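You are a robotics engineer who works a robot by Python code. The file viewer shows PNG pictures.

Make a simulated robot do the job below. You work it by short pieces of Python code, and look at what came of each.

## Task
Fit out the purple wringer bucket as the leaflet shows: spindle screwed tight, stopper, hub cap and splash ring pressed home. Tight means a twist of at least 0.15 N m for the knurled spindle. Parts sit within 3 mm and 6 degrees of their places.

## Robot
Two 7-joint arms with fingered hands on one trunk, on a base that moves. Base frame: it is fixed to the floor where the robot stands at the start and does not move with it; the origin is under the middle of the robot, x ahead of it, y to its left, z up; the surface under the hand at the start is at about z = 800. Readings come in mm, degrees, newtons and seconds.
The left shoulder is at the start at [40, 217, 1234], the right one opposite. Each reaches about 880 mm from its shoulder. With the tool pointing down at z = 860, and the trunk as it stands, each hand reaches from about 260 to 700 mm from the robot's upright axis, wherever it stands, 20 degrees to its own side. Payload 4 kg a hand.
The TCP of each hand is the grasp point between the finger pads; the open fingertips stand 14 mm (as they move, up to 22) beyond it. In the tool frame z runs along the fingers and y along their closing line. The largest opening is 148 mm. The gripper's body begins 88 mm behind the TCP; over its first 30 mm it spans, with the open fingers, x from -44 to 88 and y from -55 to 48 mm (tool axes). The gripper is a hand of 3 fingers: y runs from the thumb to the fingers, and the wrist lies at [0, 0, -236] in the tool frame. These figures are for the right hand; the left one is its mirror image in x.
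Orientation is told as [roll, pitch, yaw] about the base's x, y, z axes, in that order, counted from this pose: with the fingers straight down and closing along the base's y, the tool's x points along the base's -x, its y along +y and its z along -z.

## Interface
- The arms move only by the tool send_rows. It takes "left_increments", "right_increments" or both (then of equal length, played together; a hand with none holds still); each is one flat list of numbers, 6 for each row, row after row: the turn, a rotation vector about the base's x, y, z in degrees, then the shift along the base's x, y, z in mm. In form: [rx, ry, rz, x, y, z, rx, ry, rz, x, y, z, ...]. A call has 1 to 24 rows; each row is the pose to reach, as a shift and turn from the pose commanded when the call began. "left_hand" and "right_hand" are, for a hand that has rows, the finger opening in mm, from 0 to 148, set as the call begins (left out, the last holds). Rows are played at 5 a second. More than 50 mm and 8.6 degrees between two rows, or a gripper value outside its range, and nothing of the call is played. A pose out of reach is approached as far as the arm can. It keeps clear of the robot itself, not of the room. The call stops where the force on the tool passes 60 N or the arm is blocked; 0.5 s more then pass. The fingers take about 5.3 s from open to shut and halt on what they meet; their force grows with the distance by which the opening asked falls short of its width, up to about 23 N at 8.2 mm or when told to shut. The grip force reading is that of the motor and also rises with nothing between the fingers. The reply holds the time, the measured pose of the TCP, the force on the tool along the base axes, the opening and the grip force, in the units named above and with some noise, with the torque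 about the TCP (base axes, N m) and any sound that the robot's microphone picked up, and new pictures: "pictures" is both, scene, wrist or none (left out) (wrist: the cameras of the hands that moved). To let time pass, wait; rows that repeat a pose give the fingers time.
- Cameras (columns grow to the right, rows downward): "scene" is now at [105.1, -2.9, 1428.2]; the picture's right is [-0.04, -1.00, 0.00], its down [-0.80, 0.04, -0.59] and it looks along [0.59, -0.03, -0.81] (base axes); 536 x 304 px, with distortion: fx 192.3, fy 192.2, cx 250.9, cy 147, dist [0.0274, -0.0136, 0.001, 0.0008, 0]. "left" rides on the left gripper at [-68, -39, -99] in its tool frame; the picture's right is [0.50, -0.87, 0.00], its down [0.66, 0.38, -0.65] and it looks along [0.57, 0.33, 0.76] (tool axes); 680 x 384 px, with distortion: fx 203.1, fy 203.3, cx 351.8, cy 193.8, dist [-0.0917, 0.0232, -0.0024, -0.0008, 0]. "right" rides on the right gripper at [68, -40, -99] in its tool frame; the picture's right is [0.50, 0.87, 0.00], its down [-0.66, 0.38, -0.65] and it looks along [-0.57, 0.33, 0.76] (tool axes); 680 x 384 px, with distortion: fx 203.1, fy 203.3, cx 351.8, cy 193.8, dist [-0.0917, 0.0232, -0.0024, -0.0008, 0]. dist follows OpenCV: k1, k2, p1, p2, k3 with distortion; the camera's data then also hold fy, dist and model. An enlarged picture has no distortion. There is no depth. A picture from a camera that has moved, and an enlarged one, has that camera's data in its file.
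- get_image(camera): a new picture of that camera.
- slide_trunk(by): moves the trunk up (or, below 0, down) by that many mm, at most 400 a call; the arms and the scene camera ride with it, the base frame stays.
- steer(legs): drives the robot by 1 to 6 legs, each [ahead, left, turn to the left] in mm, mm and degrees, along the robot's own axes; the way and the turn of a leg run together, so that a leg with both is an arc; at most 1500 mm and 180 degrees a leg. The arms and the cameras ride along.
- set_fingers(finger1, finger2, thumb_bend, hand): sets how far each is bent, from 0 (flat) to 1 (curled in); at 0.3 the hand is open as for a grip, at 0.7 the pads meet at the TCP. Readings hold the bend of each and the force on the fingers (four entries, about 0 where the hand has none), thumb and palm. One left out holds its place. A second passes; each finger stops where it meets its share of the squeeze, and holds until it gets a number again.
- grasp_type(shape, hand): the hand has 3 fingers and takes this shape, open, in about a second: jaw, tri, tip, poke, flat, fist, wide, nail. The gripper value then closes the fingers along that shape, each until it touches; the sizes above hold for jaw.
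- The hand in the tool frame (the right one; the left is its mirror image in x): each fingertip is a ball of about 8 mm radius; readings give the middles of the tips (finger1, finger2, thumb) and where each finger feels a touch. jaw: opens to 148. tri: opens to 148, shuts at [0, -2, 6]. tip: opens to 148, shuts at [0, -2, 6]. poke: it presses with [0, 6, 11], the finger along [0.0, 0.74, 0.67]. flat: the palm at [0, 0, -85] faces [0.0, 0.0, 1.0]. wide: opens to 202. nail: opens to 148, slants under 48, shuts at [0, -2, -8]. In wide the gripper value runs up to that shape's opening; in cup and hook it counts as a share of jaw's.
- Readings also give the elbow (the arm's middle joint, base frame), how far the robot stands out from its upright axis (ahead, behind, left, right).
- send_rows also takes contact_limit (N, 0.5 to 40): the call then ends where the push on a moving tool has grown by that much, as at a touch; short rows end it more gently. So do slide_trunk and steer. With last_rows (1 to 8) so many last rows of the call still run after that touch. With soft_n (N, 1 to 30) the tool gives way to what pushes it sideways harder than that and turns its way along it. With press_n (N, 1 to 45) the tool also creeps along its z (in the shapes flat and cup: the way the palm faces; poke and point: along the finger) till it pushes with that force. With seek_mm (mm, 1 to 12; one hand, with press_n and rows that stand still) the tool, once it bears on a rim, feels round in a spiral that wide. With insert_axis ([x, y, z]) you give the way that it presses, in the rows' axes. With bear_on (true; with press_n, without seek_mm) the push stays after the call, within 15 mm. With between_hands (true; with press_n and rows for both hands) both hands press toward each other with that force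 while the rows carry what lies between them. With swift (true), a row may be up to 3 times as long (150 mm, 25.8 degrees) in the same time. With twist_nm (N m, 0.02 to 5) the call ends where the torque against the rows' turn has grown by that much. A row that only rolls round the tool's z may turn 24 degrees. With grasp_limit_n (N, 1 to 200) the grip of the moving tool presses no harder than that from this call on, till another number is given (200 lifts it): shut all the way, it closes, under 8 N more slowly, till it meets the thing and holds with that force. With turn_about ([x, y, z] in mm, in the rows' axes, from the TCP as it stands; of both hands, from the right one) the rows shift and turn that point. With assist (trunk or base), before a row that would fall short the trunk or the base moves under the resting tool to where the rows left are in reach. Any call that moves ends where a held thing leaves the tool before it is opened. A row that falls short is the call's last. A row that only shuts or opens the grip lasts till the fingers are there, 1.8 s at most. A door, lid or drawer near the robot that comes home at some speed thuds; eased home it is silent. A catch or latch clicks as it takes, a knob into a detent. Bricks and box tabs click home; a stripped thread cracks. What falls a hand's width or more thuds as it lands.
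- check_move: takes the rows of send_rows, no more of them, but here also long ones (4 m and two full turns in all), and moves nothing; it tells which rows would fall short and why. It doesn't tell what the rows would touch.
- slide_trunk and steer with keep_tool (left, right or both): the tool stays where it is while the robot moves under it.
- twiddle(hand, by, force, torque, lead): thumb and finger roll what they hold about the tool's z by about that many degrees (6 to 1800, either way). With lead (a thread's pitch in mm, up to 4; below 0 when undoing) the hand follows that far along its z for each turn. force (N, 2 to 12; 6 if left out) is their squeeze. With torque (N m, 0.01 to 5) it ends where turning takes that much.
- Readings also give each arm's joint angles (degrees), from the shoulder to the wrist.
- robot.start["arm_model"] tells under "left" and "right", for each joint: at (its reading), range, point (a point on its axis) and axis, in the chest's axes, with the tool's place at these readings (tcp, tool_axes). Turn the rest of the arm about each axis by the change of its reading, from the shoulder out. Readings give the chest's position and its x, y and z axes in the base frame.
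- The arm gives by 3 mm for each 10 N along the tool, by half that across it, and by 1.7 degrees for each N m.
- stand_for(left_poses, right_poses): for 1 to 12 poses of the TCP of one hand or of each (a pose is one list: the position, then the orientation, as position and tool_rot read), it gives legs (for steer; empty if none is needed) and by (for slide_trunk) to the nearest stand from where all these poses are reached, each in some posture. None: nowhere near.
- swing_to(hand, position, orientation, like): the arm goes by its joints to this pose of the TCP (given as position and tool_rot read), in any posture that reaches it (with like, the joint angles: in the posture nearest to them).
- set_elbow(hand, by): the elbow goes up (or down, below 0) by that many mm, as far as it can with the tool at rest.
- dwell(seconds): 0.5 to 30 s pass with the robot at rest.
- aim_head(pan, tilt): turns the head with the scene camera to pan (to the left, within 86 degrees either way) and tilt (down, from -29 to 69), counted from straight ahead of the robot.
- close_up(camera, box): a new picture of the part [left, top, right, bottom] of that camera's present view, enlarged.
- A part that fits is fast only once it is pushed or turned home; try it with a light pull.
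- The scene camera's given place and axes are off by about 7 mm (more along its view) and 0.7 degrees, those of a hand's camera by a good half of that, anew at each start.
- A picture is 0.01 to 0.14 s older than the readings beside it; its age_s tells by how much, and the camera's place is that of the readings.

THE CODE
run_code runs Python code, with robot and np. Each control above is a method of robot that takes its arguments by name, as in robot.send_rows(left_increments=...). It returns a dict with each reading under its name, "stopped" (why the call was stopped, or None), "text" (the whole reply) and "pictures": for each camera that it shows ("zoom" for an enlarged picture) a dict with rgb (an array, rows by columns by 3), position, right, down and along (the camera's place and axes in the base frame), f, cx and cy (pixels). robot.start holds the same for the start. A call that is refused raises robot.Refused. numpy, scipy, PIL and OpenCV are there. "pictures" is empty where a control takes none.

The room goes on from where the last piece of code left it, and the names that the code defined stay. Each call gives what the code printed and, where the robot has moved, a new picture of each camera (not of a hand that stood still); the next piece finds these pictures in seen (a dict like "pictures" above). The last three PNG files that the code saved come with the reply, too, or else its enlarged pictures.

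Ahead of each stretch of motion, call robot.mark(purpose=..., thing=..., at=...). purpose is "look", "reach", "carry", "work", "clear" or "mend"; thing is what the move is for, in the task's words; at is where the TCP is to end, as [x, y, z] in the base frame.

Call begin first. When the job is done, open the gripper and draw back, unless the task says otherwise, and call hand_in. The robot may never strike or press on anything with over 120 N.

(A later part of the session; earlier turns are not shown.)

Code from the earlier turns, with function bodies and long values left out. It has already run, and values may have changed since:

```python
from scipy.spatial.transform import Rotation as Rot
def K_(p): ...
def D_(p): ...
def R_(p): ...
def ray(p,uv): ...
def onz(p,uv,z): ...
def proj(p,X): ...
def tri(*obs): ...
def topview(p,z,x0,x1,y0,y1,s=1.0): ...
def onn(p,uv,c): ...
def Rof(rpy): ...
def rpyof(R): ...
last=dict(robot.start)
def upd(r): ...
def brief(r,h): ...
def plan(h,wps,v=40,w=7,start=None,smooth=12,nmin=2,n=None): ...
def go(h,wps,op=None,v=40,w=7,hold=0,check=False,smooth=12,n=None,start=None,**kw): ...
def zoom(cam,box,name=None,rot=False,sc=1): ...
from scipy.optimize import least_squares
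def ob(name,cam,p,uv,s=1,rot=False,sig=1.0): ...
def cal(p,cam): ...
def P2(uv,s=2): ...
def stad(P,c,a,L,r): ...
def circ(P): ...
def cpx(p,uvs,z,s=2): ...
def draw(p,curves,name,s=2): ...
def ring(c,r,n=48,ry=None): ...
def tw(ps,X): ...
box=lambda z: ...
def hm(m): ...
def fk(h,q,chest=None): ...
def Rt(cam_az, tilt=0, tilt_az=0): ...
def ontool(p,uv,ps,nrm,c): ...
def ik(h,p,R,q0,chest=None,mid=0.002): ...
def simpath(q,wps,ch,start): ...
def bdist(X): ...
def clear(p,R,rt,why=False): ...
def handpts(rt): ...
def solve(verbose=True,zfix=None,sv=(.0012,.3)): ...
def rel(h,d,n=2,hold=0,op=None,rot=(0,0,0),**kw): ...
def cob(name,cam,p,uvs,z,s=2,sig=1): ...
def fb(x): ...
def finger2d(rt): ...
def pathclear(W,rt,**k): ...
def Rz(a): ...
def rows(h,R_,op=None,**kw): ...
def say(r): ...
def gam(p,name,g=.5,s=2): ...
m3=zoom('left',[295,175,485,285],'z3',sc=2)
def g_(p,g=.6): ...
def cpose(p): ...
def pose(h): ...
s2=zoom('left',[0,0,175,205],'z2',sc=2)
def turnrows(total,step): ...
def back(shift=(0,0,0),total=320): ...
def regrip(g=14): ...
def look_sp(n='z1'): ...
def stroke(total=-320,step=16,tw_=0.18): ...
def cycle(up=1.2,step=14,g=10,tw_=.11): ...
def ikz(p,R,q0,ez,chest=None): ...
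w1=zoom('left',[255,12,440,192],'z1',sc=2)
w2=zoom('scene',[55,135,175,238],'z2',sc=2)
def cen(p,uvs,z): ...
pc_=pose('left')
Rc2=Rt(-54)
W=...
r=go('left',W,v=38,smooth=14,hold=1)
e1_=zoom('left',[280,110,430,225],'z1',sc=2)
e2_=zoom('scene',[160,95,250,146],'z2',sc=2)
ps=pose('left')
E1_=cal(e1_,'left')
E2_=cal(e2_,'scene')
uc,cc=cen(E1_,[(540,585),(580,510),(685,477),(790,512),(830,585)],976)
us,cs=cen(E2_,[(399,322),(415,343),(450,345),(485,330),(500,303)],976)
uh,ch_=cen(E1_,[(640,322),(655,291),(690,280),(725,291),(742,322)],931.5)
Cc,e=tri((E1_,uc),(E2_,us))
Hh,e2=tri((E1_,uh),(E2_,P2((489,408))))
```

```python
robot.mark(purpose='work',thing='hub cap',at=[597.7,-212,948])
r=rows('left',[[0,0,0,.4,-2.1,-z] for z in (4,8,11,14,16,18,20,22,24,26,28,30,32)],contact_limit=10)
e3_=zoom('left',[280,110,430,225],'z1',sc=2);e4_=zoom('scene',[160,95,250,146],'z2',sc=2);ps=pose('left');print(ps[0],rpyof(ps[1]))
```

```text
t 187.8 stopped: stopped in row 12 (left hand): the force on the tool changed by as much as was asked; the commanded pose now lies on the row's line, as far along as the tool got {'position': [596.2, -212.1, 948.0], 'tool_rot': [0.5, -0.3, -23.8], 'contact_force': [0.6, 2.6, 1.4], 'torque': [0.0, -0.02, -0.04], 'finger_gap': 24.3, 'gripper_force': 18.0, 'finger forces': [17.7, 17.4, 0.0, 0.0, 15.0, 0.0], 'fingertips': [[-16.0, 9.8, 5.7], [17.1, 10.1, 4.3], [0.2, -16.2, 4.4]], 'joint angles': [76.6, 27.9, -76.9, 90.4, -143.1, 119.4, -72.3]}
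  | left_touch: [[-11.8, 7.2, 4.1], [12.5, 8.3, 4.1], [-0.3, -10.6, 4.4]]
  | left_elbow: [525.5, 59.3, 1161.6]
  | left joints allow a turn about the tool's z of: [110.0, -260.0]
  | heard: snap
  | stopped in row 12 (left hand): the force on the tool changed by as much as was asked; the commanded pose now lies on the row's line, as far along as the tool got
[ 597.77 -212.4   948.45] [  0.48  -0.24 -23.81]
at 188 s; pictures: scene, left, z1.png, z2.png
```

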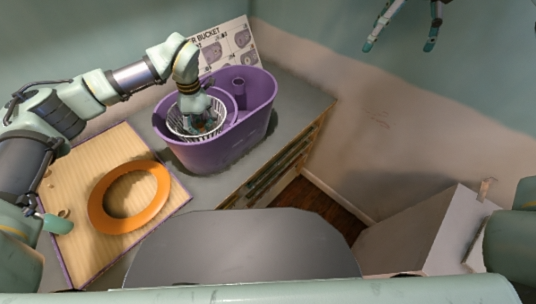

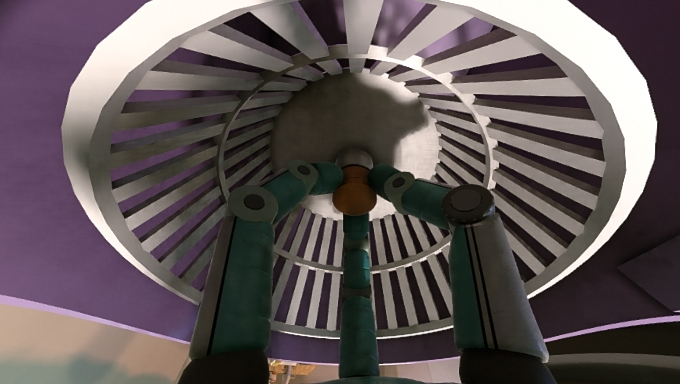

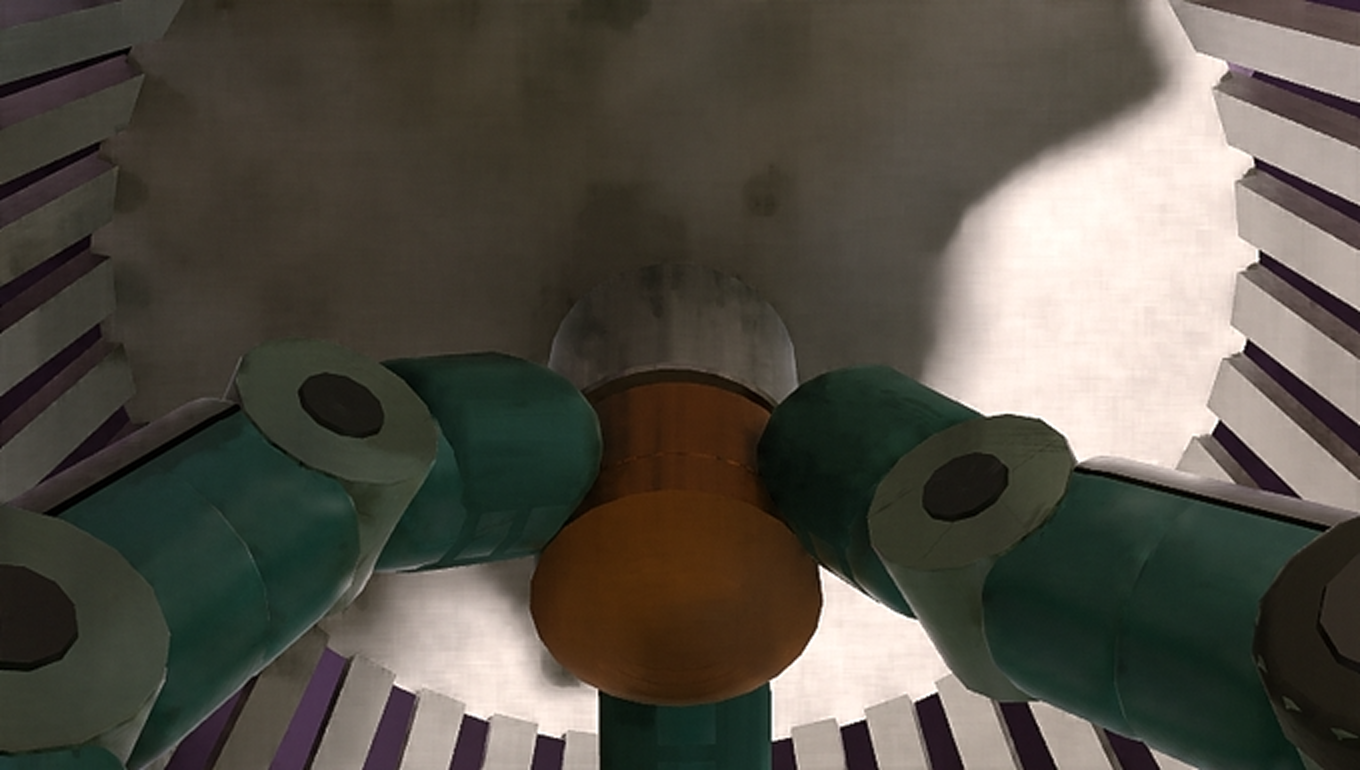

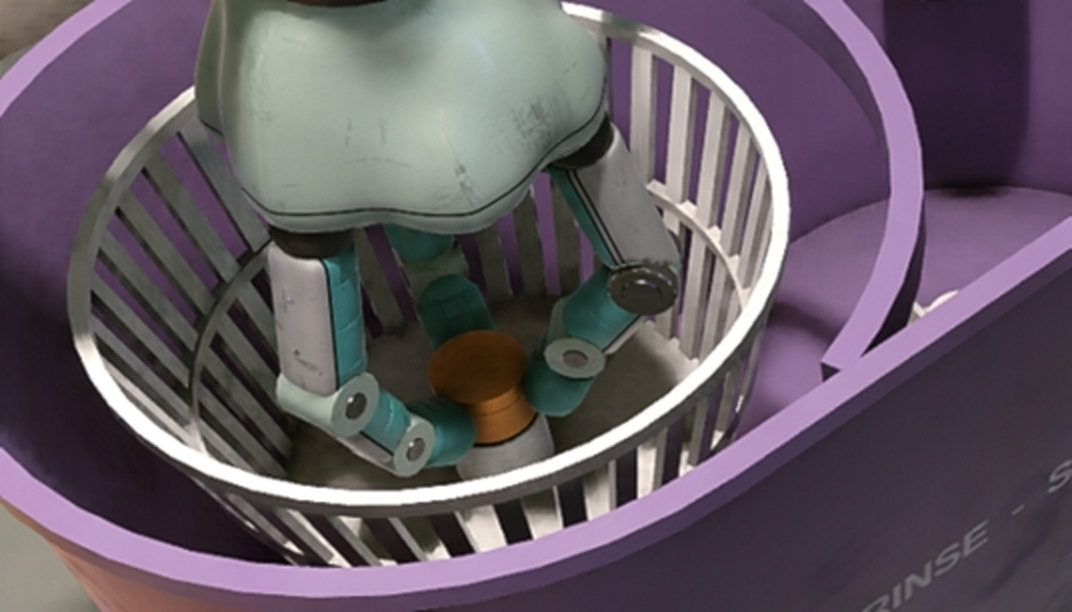

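```python
r=rows('left',[[0,0,0,.1,.6,z] for z in (1.3,2.4,2.4,2.4)]);print(pose('left')[0])
e5_=zoom('left',[280,110,430,225],'z1',sc=2)
W1=cal(w1,'left');W2=cal(w2,'scene');M3=cal(m3,'left');S2=cal(s2,'left')
def fitc(obs,x0):
    def f(x):return np.concatenate([np.linalg.norm(np.array([onz(p,P2(u),x[2]) for u in us])[:,:2]-x[:2],axis=1)-x[3] for p,us in obs])
    s=least_squares(f,x0);return s.x,np.abs(s.fun).max().round(1),s.fun.std().round(2)
inn=[(W1,[(465,440),(510,305),(675,233),(840,305),(894,440),(830,610),(675,670),(515,590)]),(M3,[(275,345),(310,283),(520,252),(750,312),(900,400),(975,520),(900,608),(750,627),(560,590)]),(S2,[(5,103),(150,220),(290,380),(368,540),(330,610),(200,620),(50,580)])]
out=[(W1,[(346,390),(420,185),(675,57),(930,180),(1012,390),(975,570),(680,741),(400,585)]),(M3,[(180,160),(300,112),(450,101),(650,128),(800,175),(1050,305),(1170,430)]),(S2,[(150,0),(300,170),(440,340),(530,490),(550,600)])]
print('inner top',fitc(inn,[530,72,825,82]));print('outer top',fitc(out,[530,72,820,127]))
xi=fitc(inn,[530,72,825,82])[0];xo=fitc(out,[530,72,820,127])[0]
cur=[ring(xi[:3],xi[3],96),ring(xi[:3]-[0,0,4],xi[3],96),ring(xo[:3],xo[3],96),ring(xo[:3]-[0,0,4],xo[3],96),ring([*xo[:2],807],116,96)]
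draw(M3,cur,'z2');draw(S2,cur,'z3');
```

```text
t 188.7 stopped: None {'position': [597.0, -211.8, 949.2], 'tool_rot': [0.5, -0.3, -23.9], 'contact_force': [2.8, 0.6, -5.9], 'torque': [-0.05, -0.03, 0.0], 'finger_gap': 23.8, 'gripper_force': 18.0, 'finger forces': [16.9, 15.5, 0.0, 0.0, 14.3, 0.0], 'fingertips': [[-16.2, 9.5, 4.7], [17.1, 10.1, 4.3], [0.2, -16.2, 4.4]], 'joint angles': [76.7, 28.1, -76.9, 90.8, -143.0, 119.5, -72.1]}
  | left_mean force: [2.06, 1.18, -4.67]
  | left_touch: [[-12.2, 6.7, 3.6], [12.5, 8.4, 4.3], [0.4, -11.7, 4.0]]
  | left_elbow: [520.4, 61.0, 1162.6]
  | left joints allow a turn about the tool's z of: [110.0, -260.0]
[ 598.13 -212.55  950.28]
inner top (array([529.47,  69.36, 821.14,  84.01]), np.float64(1.8), np.float64(0.77))
outer top (array([528.72,  69.02, 820.61, 127.18]), np.float64(2.2), np.float64(0.79))
at 189 s; pictures: scene, z1.png, z2.png, z3.png
```

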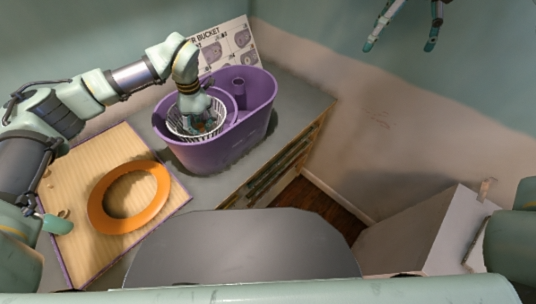

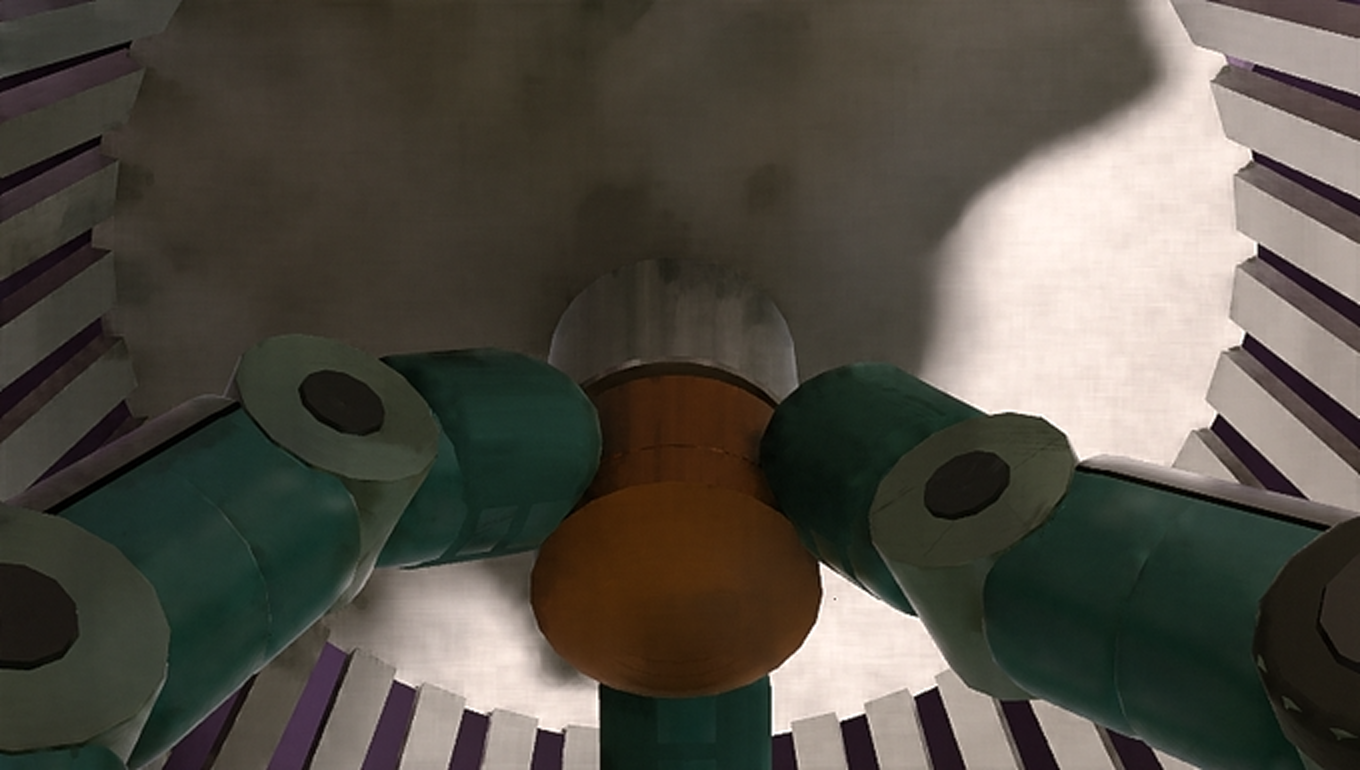

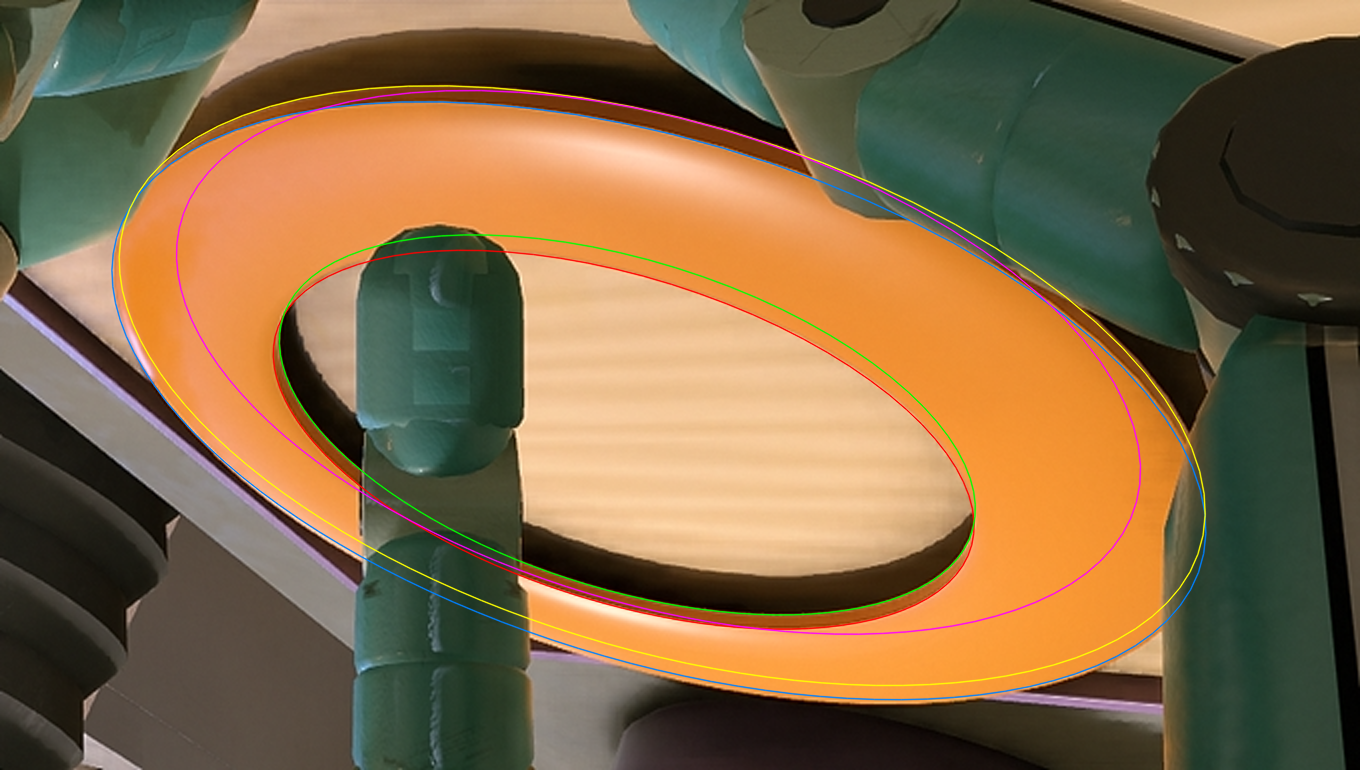

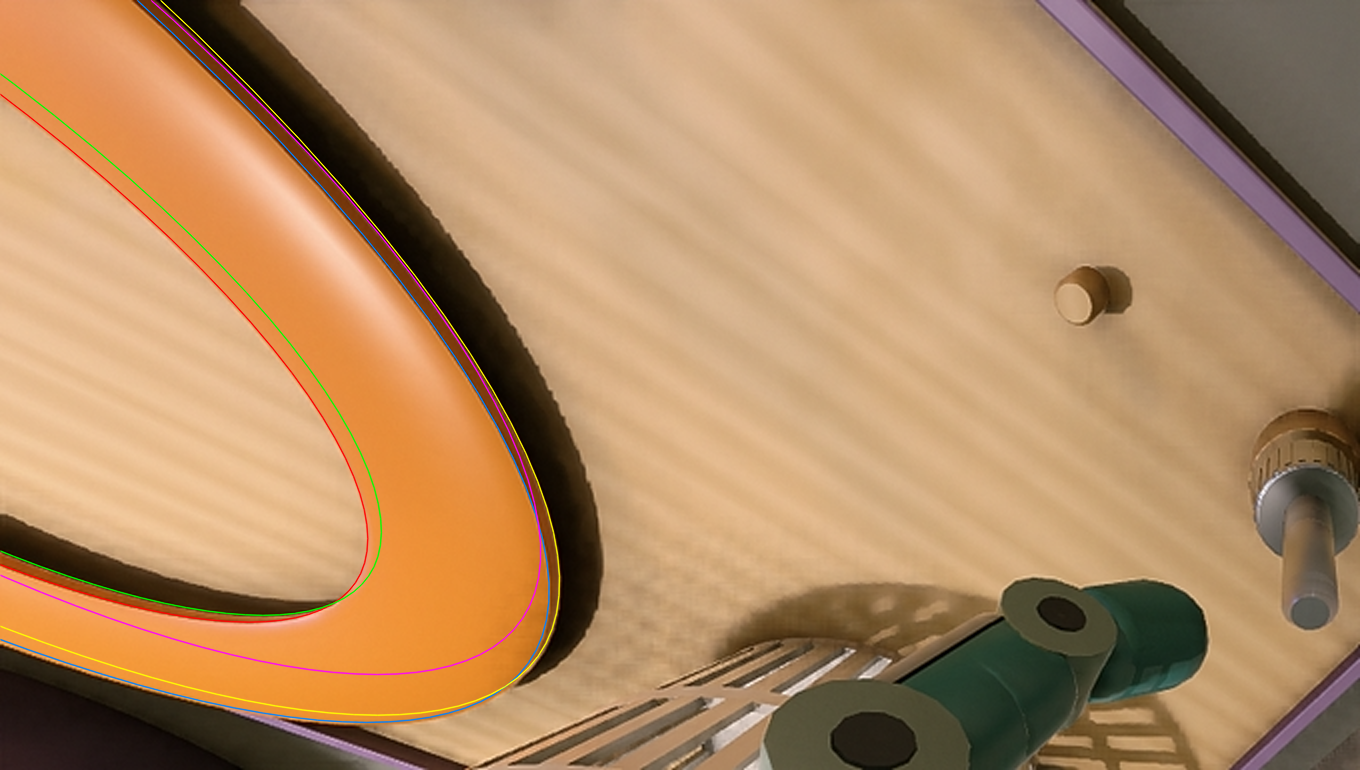

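```python
ps=pose('left');Rg=Rt(-54);st=(np.array([597,-212.3,951.5]),ps[1])
W=[([597.3,-211.5,1020],Rg),([593,-180,1055],Rg),([552,0,1052],Rg),([531,62,970],Rg),([529.1,69.2,845],Rg)]
pathclear(W[1:],72,smooth=14,start=(np.array([597.3,-211.5,1030]),Rg));go('left',W+[([529.1,69.2,820],Rg)],v=38,smooth=14,check=True)
Rw=np.vstack([[[0,0,0,.3,.2,-1.5]]*3,plan('left',W,v=34,smooth=14,start=st)]);print(len(Rw))
robot.mark(purpose='reach',thing='splash ring',at=[529.1,69.2,822])
r=rows('left',Rw,op=126)
f1_=zoom('left',[130,0,580,300],'z1',sc=2);f2_=zoom('scene',[40,130,190,245],'z2',sc=2);f3_=zoom('scene',[145,70,260,150],'z3',sc=2);ps=pose('left');print(ps[0],rpyof(ps[1]))
```

```text
least room 23.8 at [ 560.74  -38.37 1052.63] [('wall', 'finger', 23.8), ('arc', 'finger', 23.8), ('holder', 'cam', 327.0)]
every row is in reach
left fingertips at the last pose, as now bent (base frame): [[545.0, 71.0, 816.0], [515.0, 86.0, 817.0], [520.0, 55.0, 816.0]]
21
t 194.2 stopped: None {'position': [526.9, 69.4, 843.3], 'tool_rot': [-0.2, 0.3, -23.8], 'contact_force': [-0.7, -0.3, -0.4], 'torque': [0.01, -0.02, 0.0], 'finger_gap': 125.5, 'gripper_force': 0.0, 'finger forces': [0.0, 0.0, 0.0, 0.0, 0.1, 0.0], 'fingertips': [[-60.7, 34.3, 6.0], [60.2, 33.8, 5.9], [-0.3, -70.6, 6.1]], 'joint angles': [55.4, 70.9, -78.0, 117.4, -136.7, 91.6, -71.8]}
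  | left_elbow: [403.3, 311.3, 1154.6]
  | left joints allow a turn about the tool's z of: [100.0, -270.0]
[528.74  69.57 844.27] [ -0.19   0.33 -23.86]
at 194 s; pictures: scene, left, z1.png, z2.png, z3.png
```

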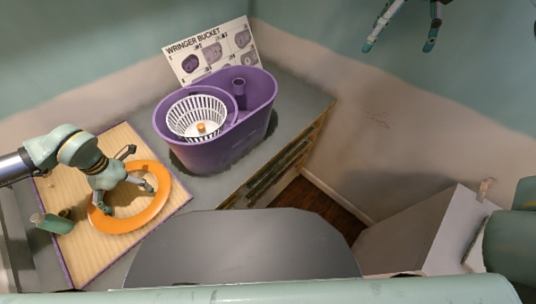

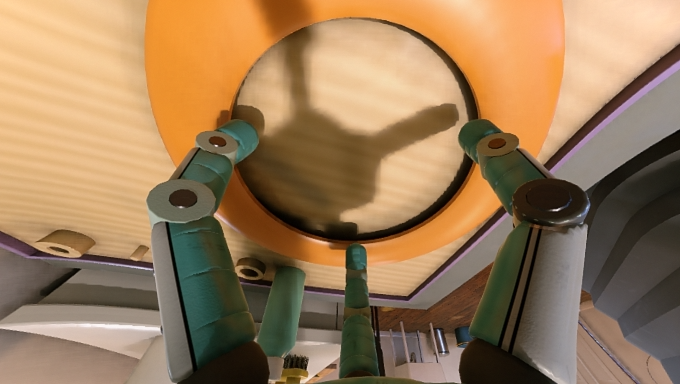

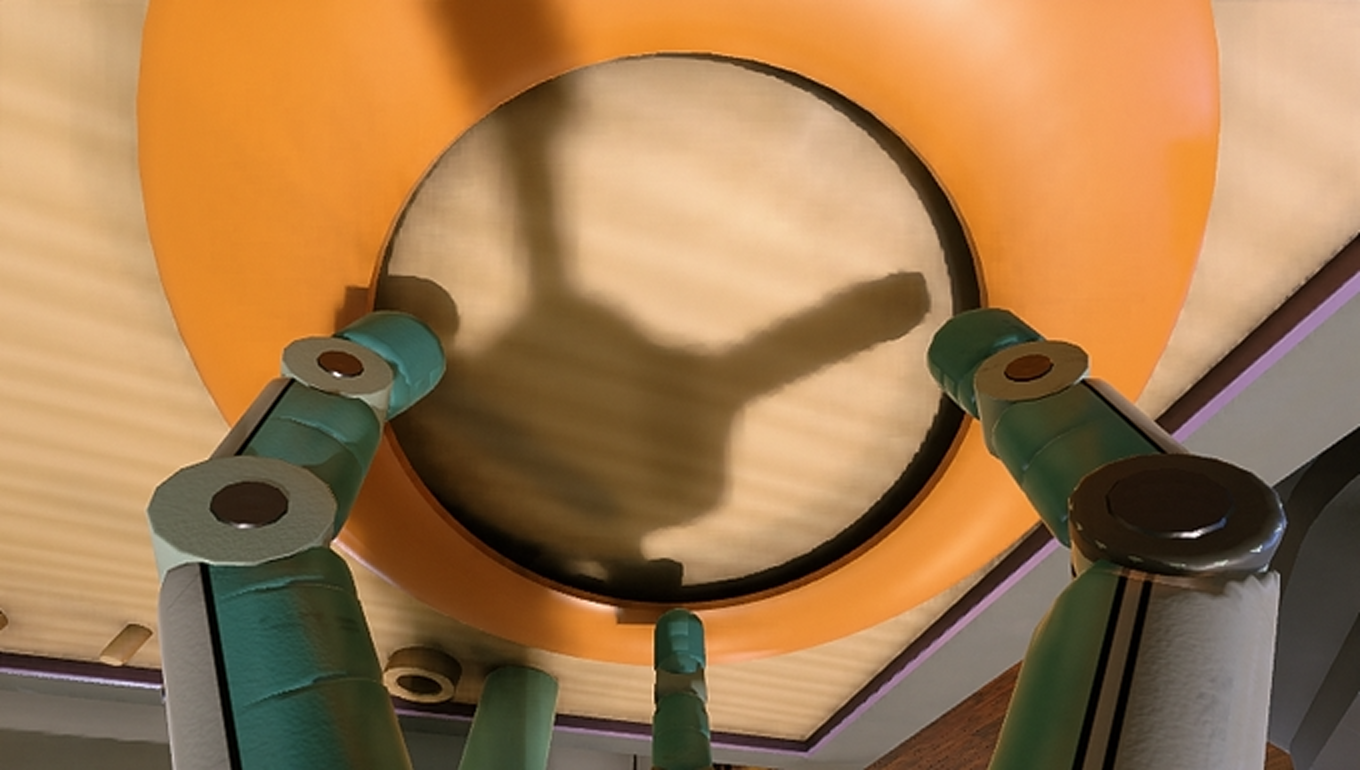

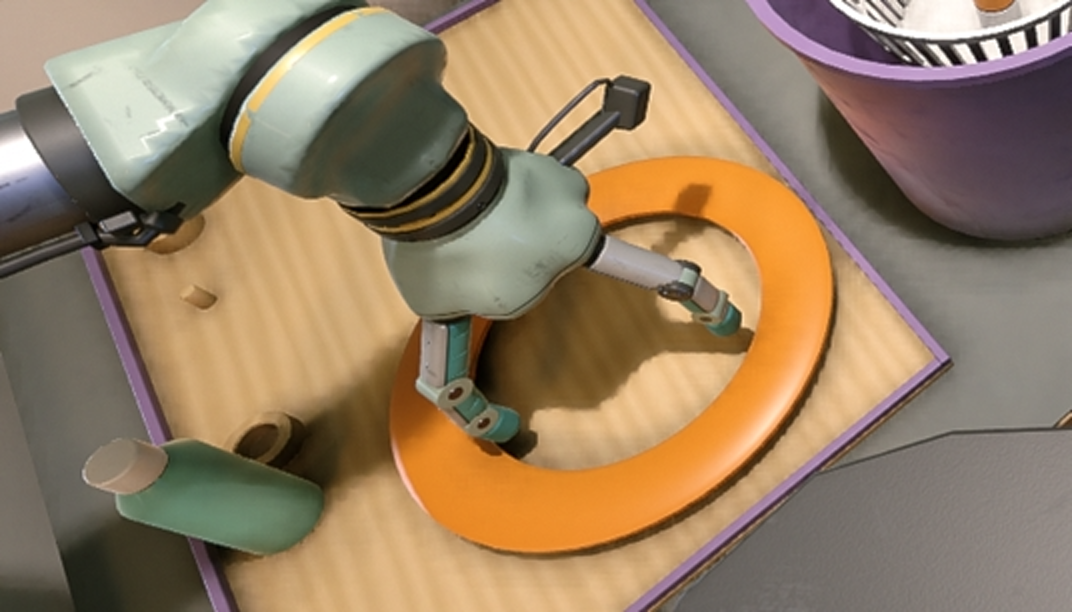

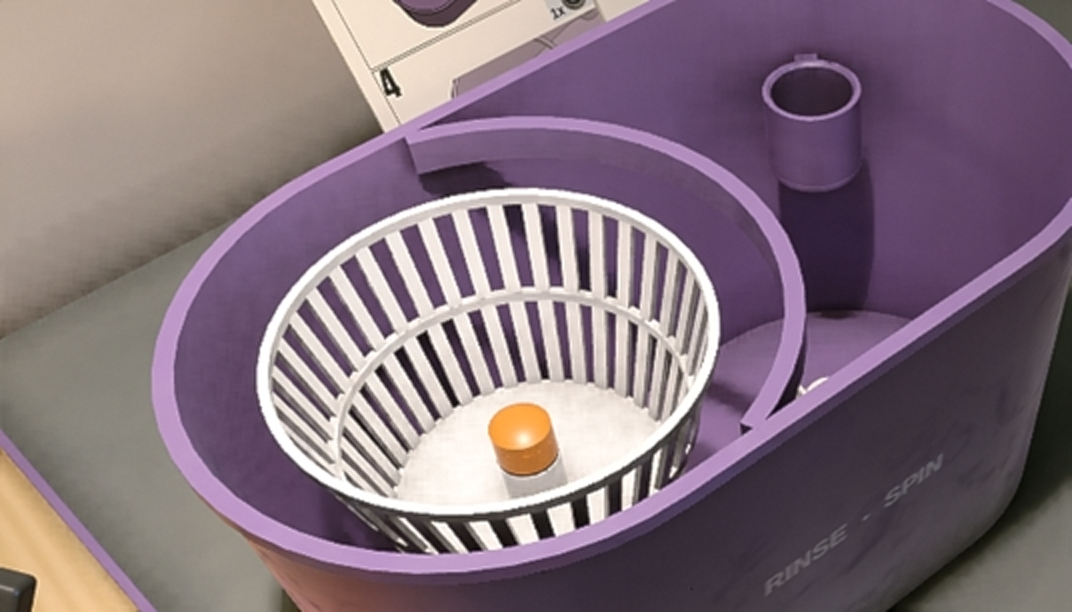

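```python
F1=cal(f1_,'left');rc_,res=cpx(F1,[(369,295),(420,175),(530,88),(680,52),(830,88),(935,175),(986,295),(930,490),(800,588),(590,601),(450,520)],821);print(rc_,res)
d=rc_[:2]-ps[0][:2];assert np.linalg.norm(d)<5
rv=np.degrees(Rot.from_matrix(Rg@ps[1].T).as_rotvec())
r=rows('left',[[*rv,*d,-z] for z in (5,10,15,18,20,22,23.5)],contact_limit=2.5);print(pose('left')[0])
```

```text
[529.2   69.97  83.33] [ 0.3  0.5  0.1  0.2 -0.1 -0.3 -0.2 -0.5  0.8  0.5 -1.3]
t 196.1 stopped: None {'position': [530.0, 69.8, 820.5], 'tool_rot': [-0.2, 0.0, -24.4], 'contact_force': [-0.5, -0.6, 0.6], 'torque': [0.01, -0.05, 0.01], 'finger_gap': 125.5, 'gripper_force': 0.1, 'finger forces': [0.0, 0.1, 0.1, 0.0, 0.0, 0.0], 'fingertips': [[-60.7, 34.3, 6.0], [60.2, 33.8, 5.9], [-0.3, -70.6, 6.1]], 'joint angles': [52.7, 69.7, -78.6, 115.0, -137.8, 87.9, -71.2]}
  | left_elbow: [404.2, 307.0, 1144.4]
  | left joints allow a turn about the tool's z of: [110.0, -270.0]
[530.36  68.87 821.07]
at 196 s; pictures: scene, left
```

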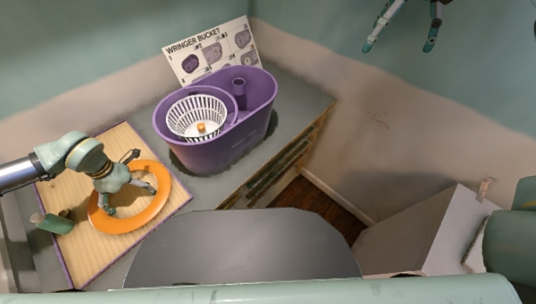

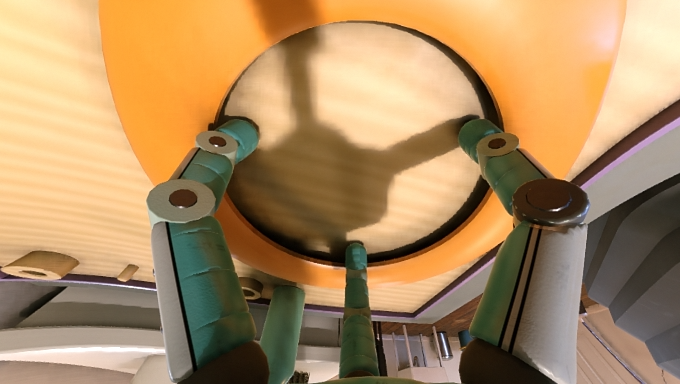

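```python
r=rows('left',[[0,0,0,-.4,.3,0]]*5,op=148,grasp_limit_n=200);print(pose('left')[0],r['left_bend'])
f4_=zoom('left',[130,0,580,300],'z1',sc=2);f5_=zoom('scene',[75,155,180,238],'z2',sc=2)
```

```text
t 198.4 stopped: None {'position': [527.3, 68.1, 822.7], 'tool_rot': [-0.3, 0.0, -24.4], 'contact_force': [-0.1, -0.2, 0.4], 'torque': [-0.34, 0.09, -0.04], 'finger_gap': 145.5, 'gripper_force': 0.1, 'finger forces': [10.8, 9.3, 0.0, 0.1, 9.2, 0.0], 'fingertips': [[-66.8, 39.0, 8.0], [66.9, 38.9, 7.5], [0.8, -77.7, 7.8]], 'joint angles': [52.7, 69.9, -78.5, 115.3, -137.7, 87.9, -71.1]}
  | left_mean force: [0.02, -0.2, 1.0]
  | left_touch: [[-73.1, 43.2, 3.7], [73.2, 42.9, 3.2], [0.7, -84.3, 4.8]]
  | left_elbow: [402.6, 311.0, 1144.2]
  | left joints allow a turn about the tool's z of: [110.0, -270.0]
[528.29  68.56 821.66] [0.32, 0.32, 0.31]
at 198 s; pictures: scene, left, z1.png, z2.png
```

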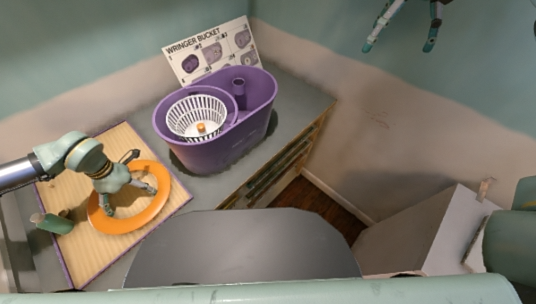

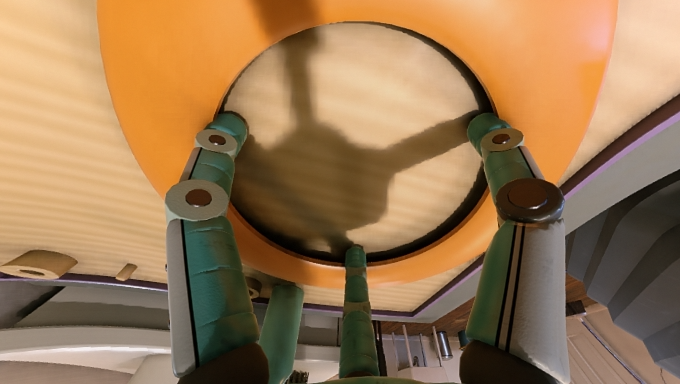

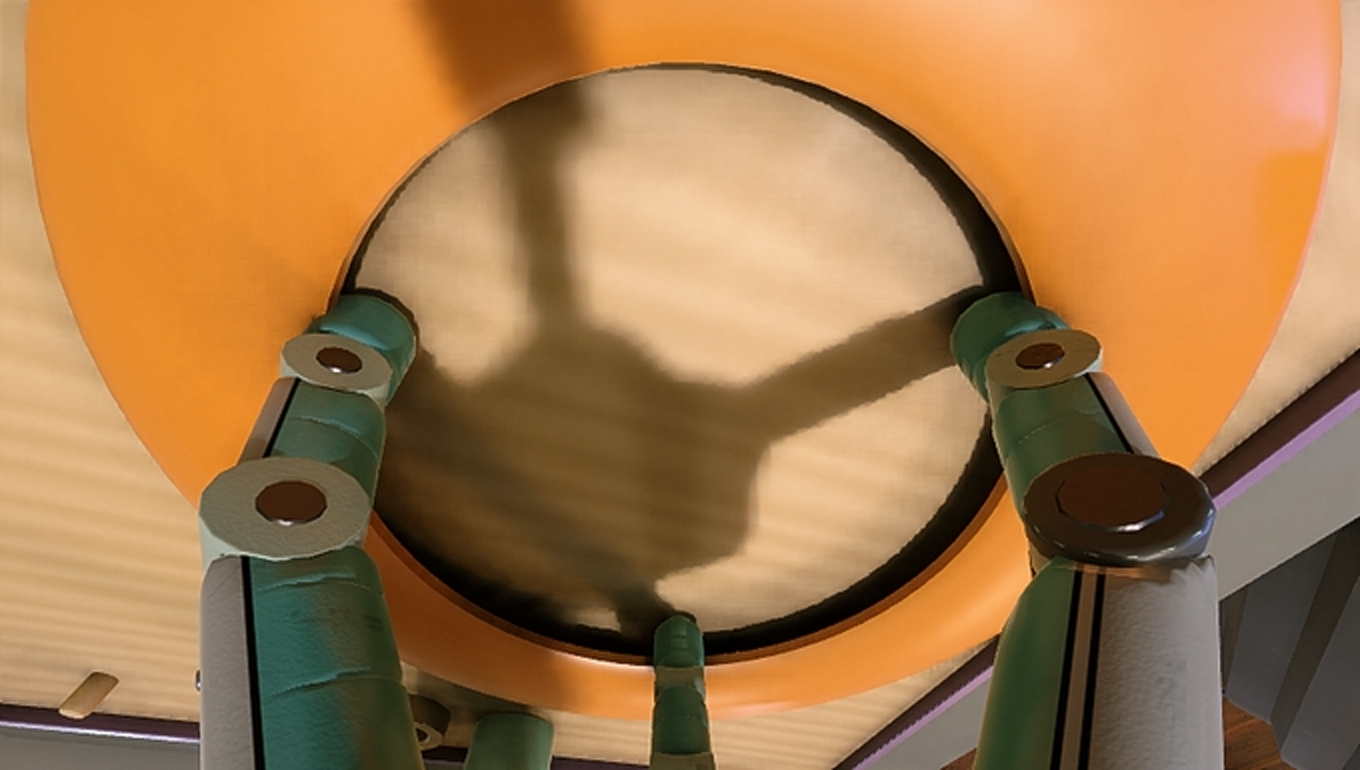

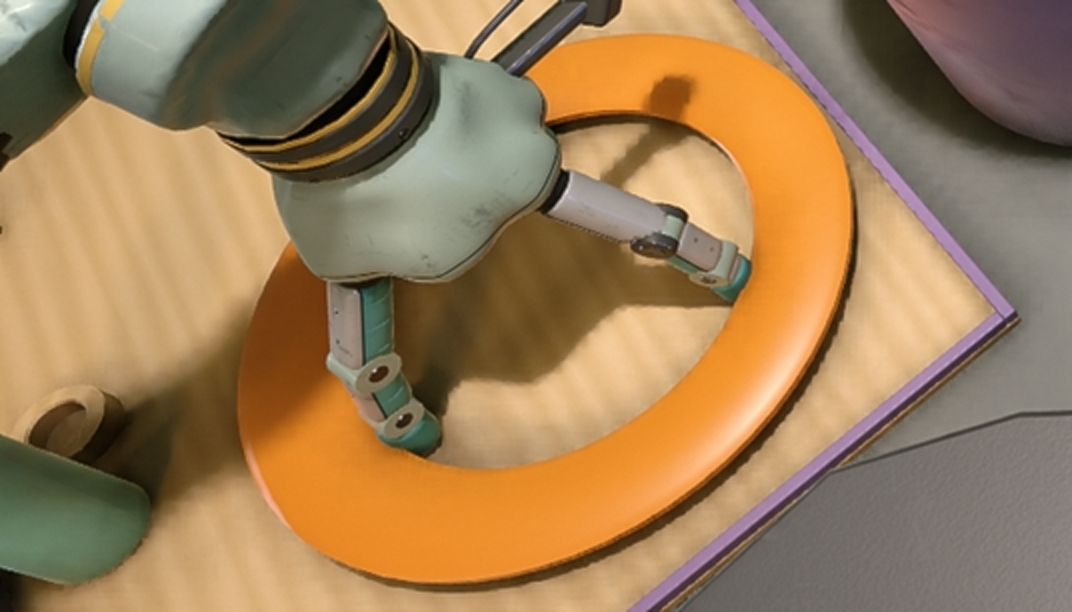

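```python
robot.mark(purpose='carry',thing='splash ring',at=[597.3,-210,1020])
r=rows('left',[[0,0,0,0,0,z] for z in (6,16,32,50,62)])
ps=pose('left');print(ps[0]);g1_=zoom('left',[130,0,580,300],'z3',sc=2)
ff=r['left_finger forces']
if min(ff[0],ff[1],ff[4])>5 and not r['stopped']:
    W=[([528,72,1020],Rg),([540,25,1060],Rg),([592,-188,1060],Rg),([597.3,-210,1040],Rg)]
    r=go('left',W,v=30,smooth=14,hold=1);say(r)
    g2_=zoom('left',[130,0,580,300],'z1',sc=2);g3_=zoom('scene',[135,65,260,155],'z2',sc=2);ps=pose('left');print(ps[0],rpyof(ps[1]))
```

```text
t 200.1 stopped: None {'position': [527.2, 68.5, 882.7], 'tool_rot': [0.1, 0.0, -24.3], 'contact_force': [0.4, 0.1, -2.0], 'torque': [0.0, 0.01, 0.02], 'finger_gap': 145.4, 'gripper_force': 0.1, 'finger forces': [16.8, 15.8, 0.1, 0.0, 10.1, 0.0], 'fingertips': [[-67.8, 41.3, 9.1], [67.5, 41.0, 7.6], [0.1, -75.8, 7.9]], 'joint angles': [59.9, 72.6, -76.6, 121.0, -135.6, 97.7, -73.7]}
  | left_touch: [[-73.3, 43.8, 3.1], [73.1, 44.8, 3.3], [1.2, -82.9, 4.8]]
  | left_elbow: [404.8, 316.1, 1170.5]
  | left joints allow a turn about the tool's z of: [100.0, -270.0]
[527.53  69.37 884.35]
t 205.2 stopped: None {'position': [599.6, -209.3, 1039.1], 'tool_rot': [0.2, -0.1, -23.8], 'contact_force': [-0.2, -0.5, -1.7], 'torque': [-0.03, 0.05, -0.01], 'finger_gap': 148.0, 'gripper_force': 0.1, 'finger forces': [2.1, 2.0, 0.0, 0.0, 1.6, 0.0], 'fingertips': [[-70.7, 40.7, 5.8], [71.1, 40.8, 6.3], [-0.1, -80.9, 5.4]], 'joint angles': [87.5, 28.6, -77.1, 90.4, -137.7, 127.0, -76.0]}
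  | left_touch: [[-63.5, 36.2, -55.1], [71.1, 40.2, -32.4], [5.1, -89.3, 3.9]]
  | left_elbow: [532.1, 61.7, 1219.8]
  | left joints allow a turn about the tool's z of: [110.0, -260.0]
[ 600.47 -208.52 1037.22] [  0.14  -0.15 -23.88]
at 205 s; pictures: scene, left, z3.png, z1.png, z2.png
```

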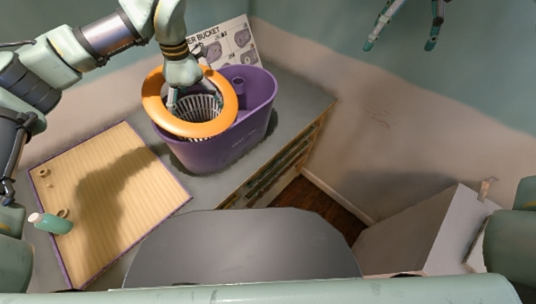

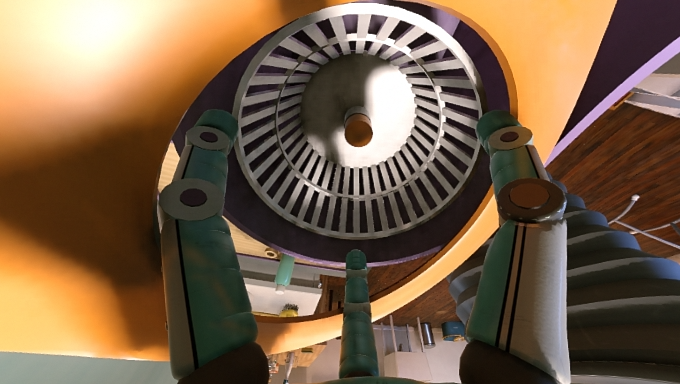

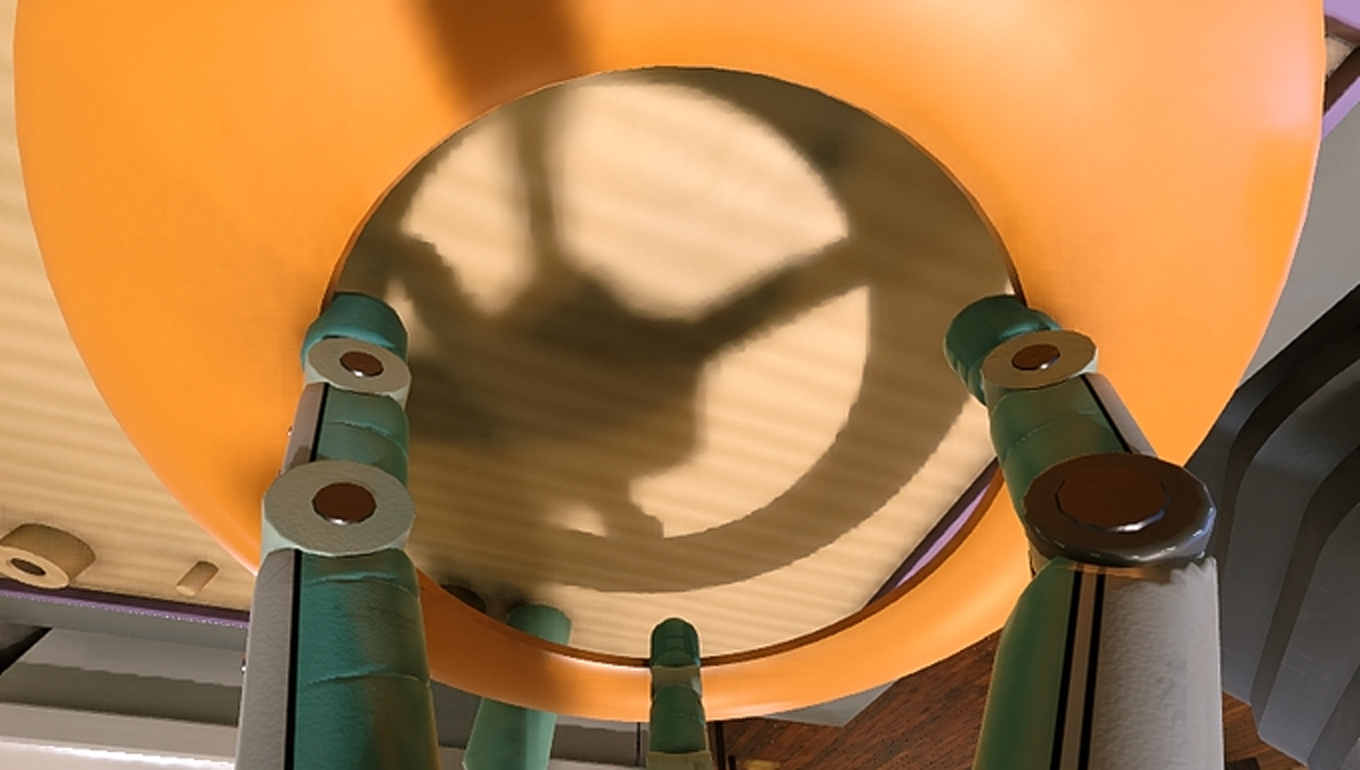

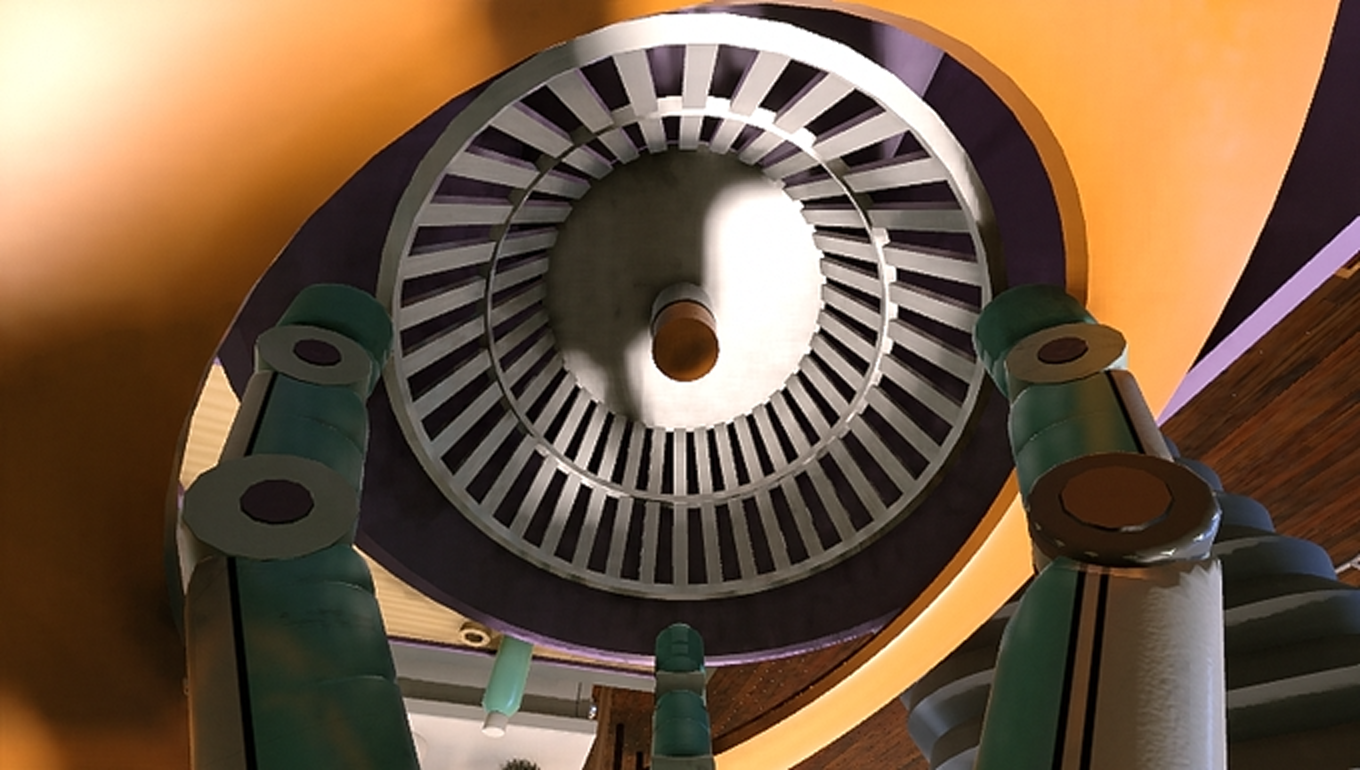

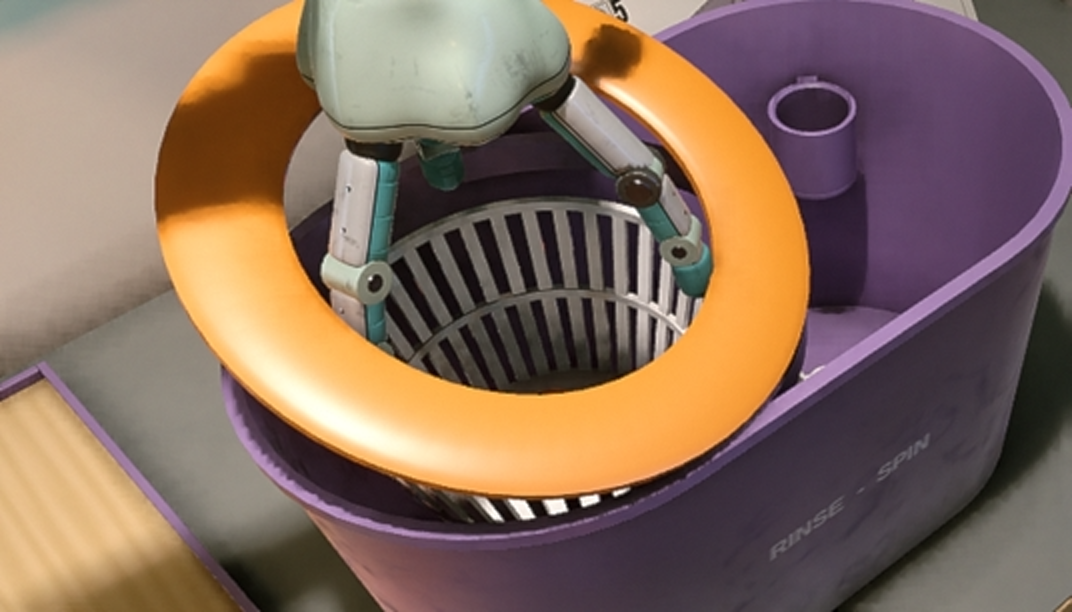

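```python
import inspect
print(last['text'])
ps=zoom('scene',[125,45,275,165],'s1.png')
pl=zoom('left',[0,0,680,384],'l1.png')
```

```text
clock: 205.2
left_position: [599.6, -209.3, 1039.1]
left_tool_rot: [0.2, -0.1, -23.8]
left_contact_force: [-0.2, -0.5, -1.7]
left_torque: [-0.03, 0.05, -0.01]
left_finger_gap: 148.0
left_gripper_force: 0.1
left_shape: jaw
left_bend: [0.3, 0.3, 0.3]
left_finger forces: [2.1, 2.0, 0.0, 0.0, 1.6, 0.0]
left_fingertips: [[-70.7, 40.7, 5.8], [71.1, 40.8, 6.3], [-0.1, -80.9, 5.4]]
left_touch: [[-63.5, 36.2, -55.1], [71.1, 40.2, -32.4], [5.1, -89.3, 3.9]]
left_joint angles: [87.5, 28.6, -77.1, 90.4, -137.7, 127.0, -76.0]
left_elbow: [532.1, 61.7, 1219.8]
right_position: [455.1, -703.8, 1193.7]
right_tool_rot: [-0.2, 0.0, -53.6]
right_contact_force: [0.5, 0.4, 0.3]
right_torque: [0.01, -0.02, -0.02]
right_finger_gap: 147.9
right_gripper_force: 0.0
right_shape: jaw
right_bend: [0.3, 0.3, 0.3]
right_finger forces: [0.0, 0.0, 0.0, 0.0, 0.0, 0.1]
right_fingertips: [[71.0, 40.2, 5.8], [-71.2, 41.2, 5.9], [-0.8, -82.2, 5.5]]
right_joint angles: [114.0, 38.6, -98.2, 55.5, -128.6, 134.5, 89.1]
right_elbow: [188.3, -647.2, 1348.4]
left joints allow a turn about the tool's z of: [110.0, -260.0]
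trunk travel left (down, up): [-403.0, 102.0]
robot x, y, heading: [45.2, -141.9, -21.8]
stands out: [680.0, 276.0, 438.0, 489.0]
chest position: [51.3, -143.8, 1230.1]
chest axes: [[0.9287, -0.3708, -0.0054], [0.3708, 0.9287, 0.0006], [0.0047, -0.0026, 1.0]]
head pan, tilt: [-2.6, 53.4]
at 205 s; pictures: s1.png.png, l1.png.png
```

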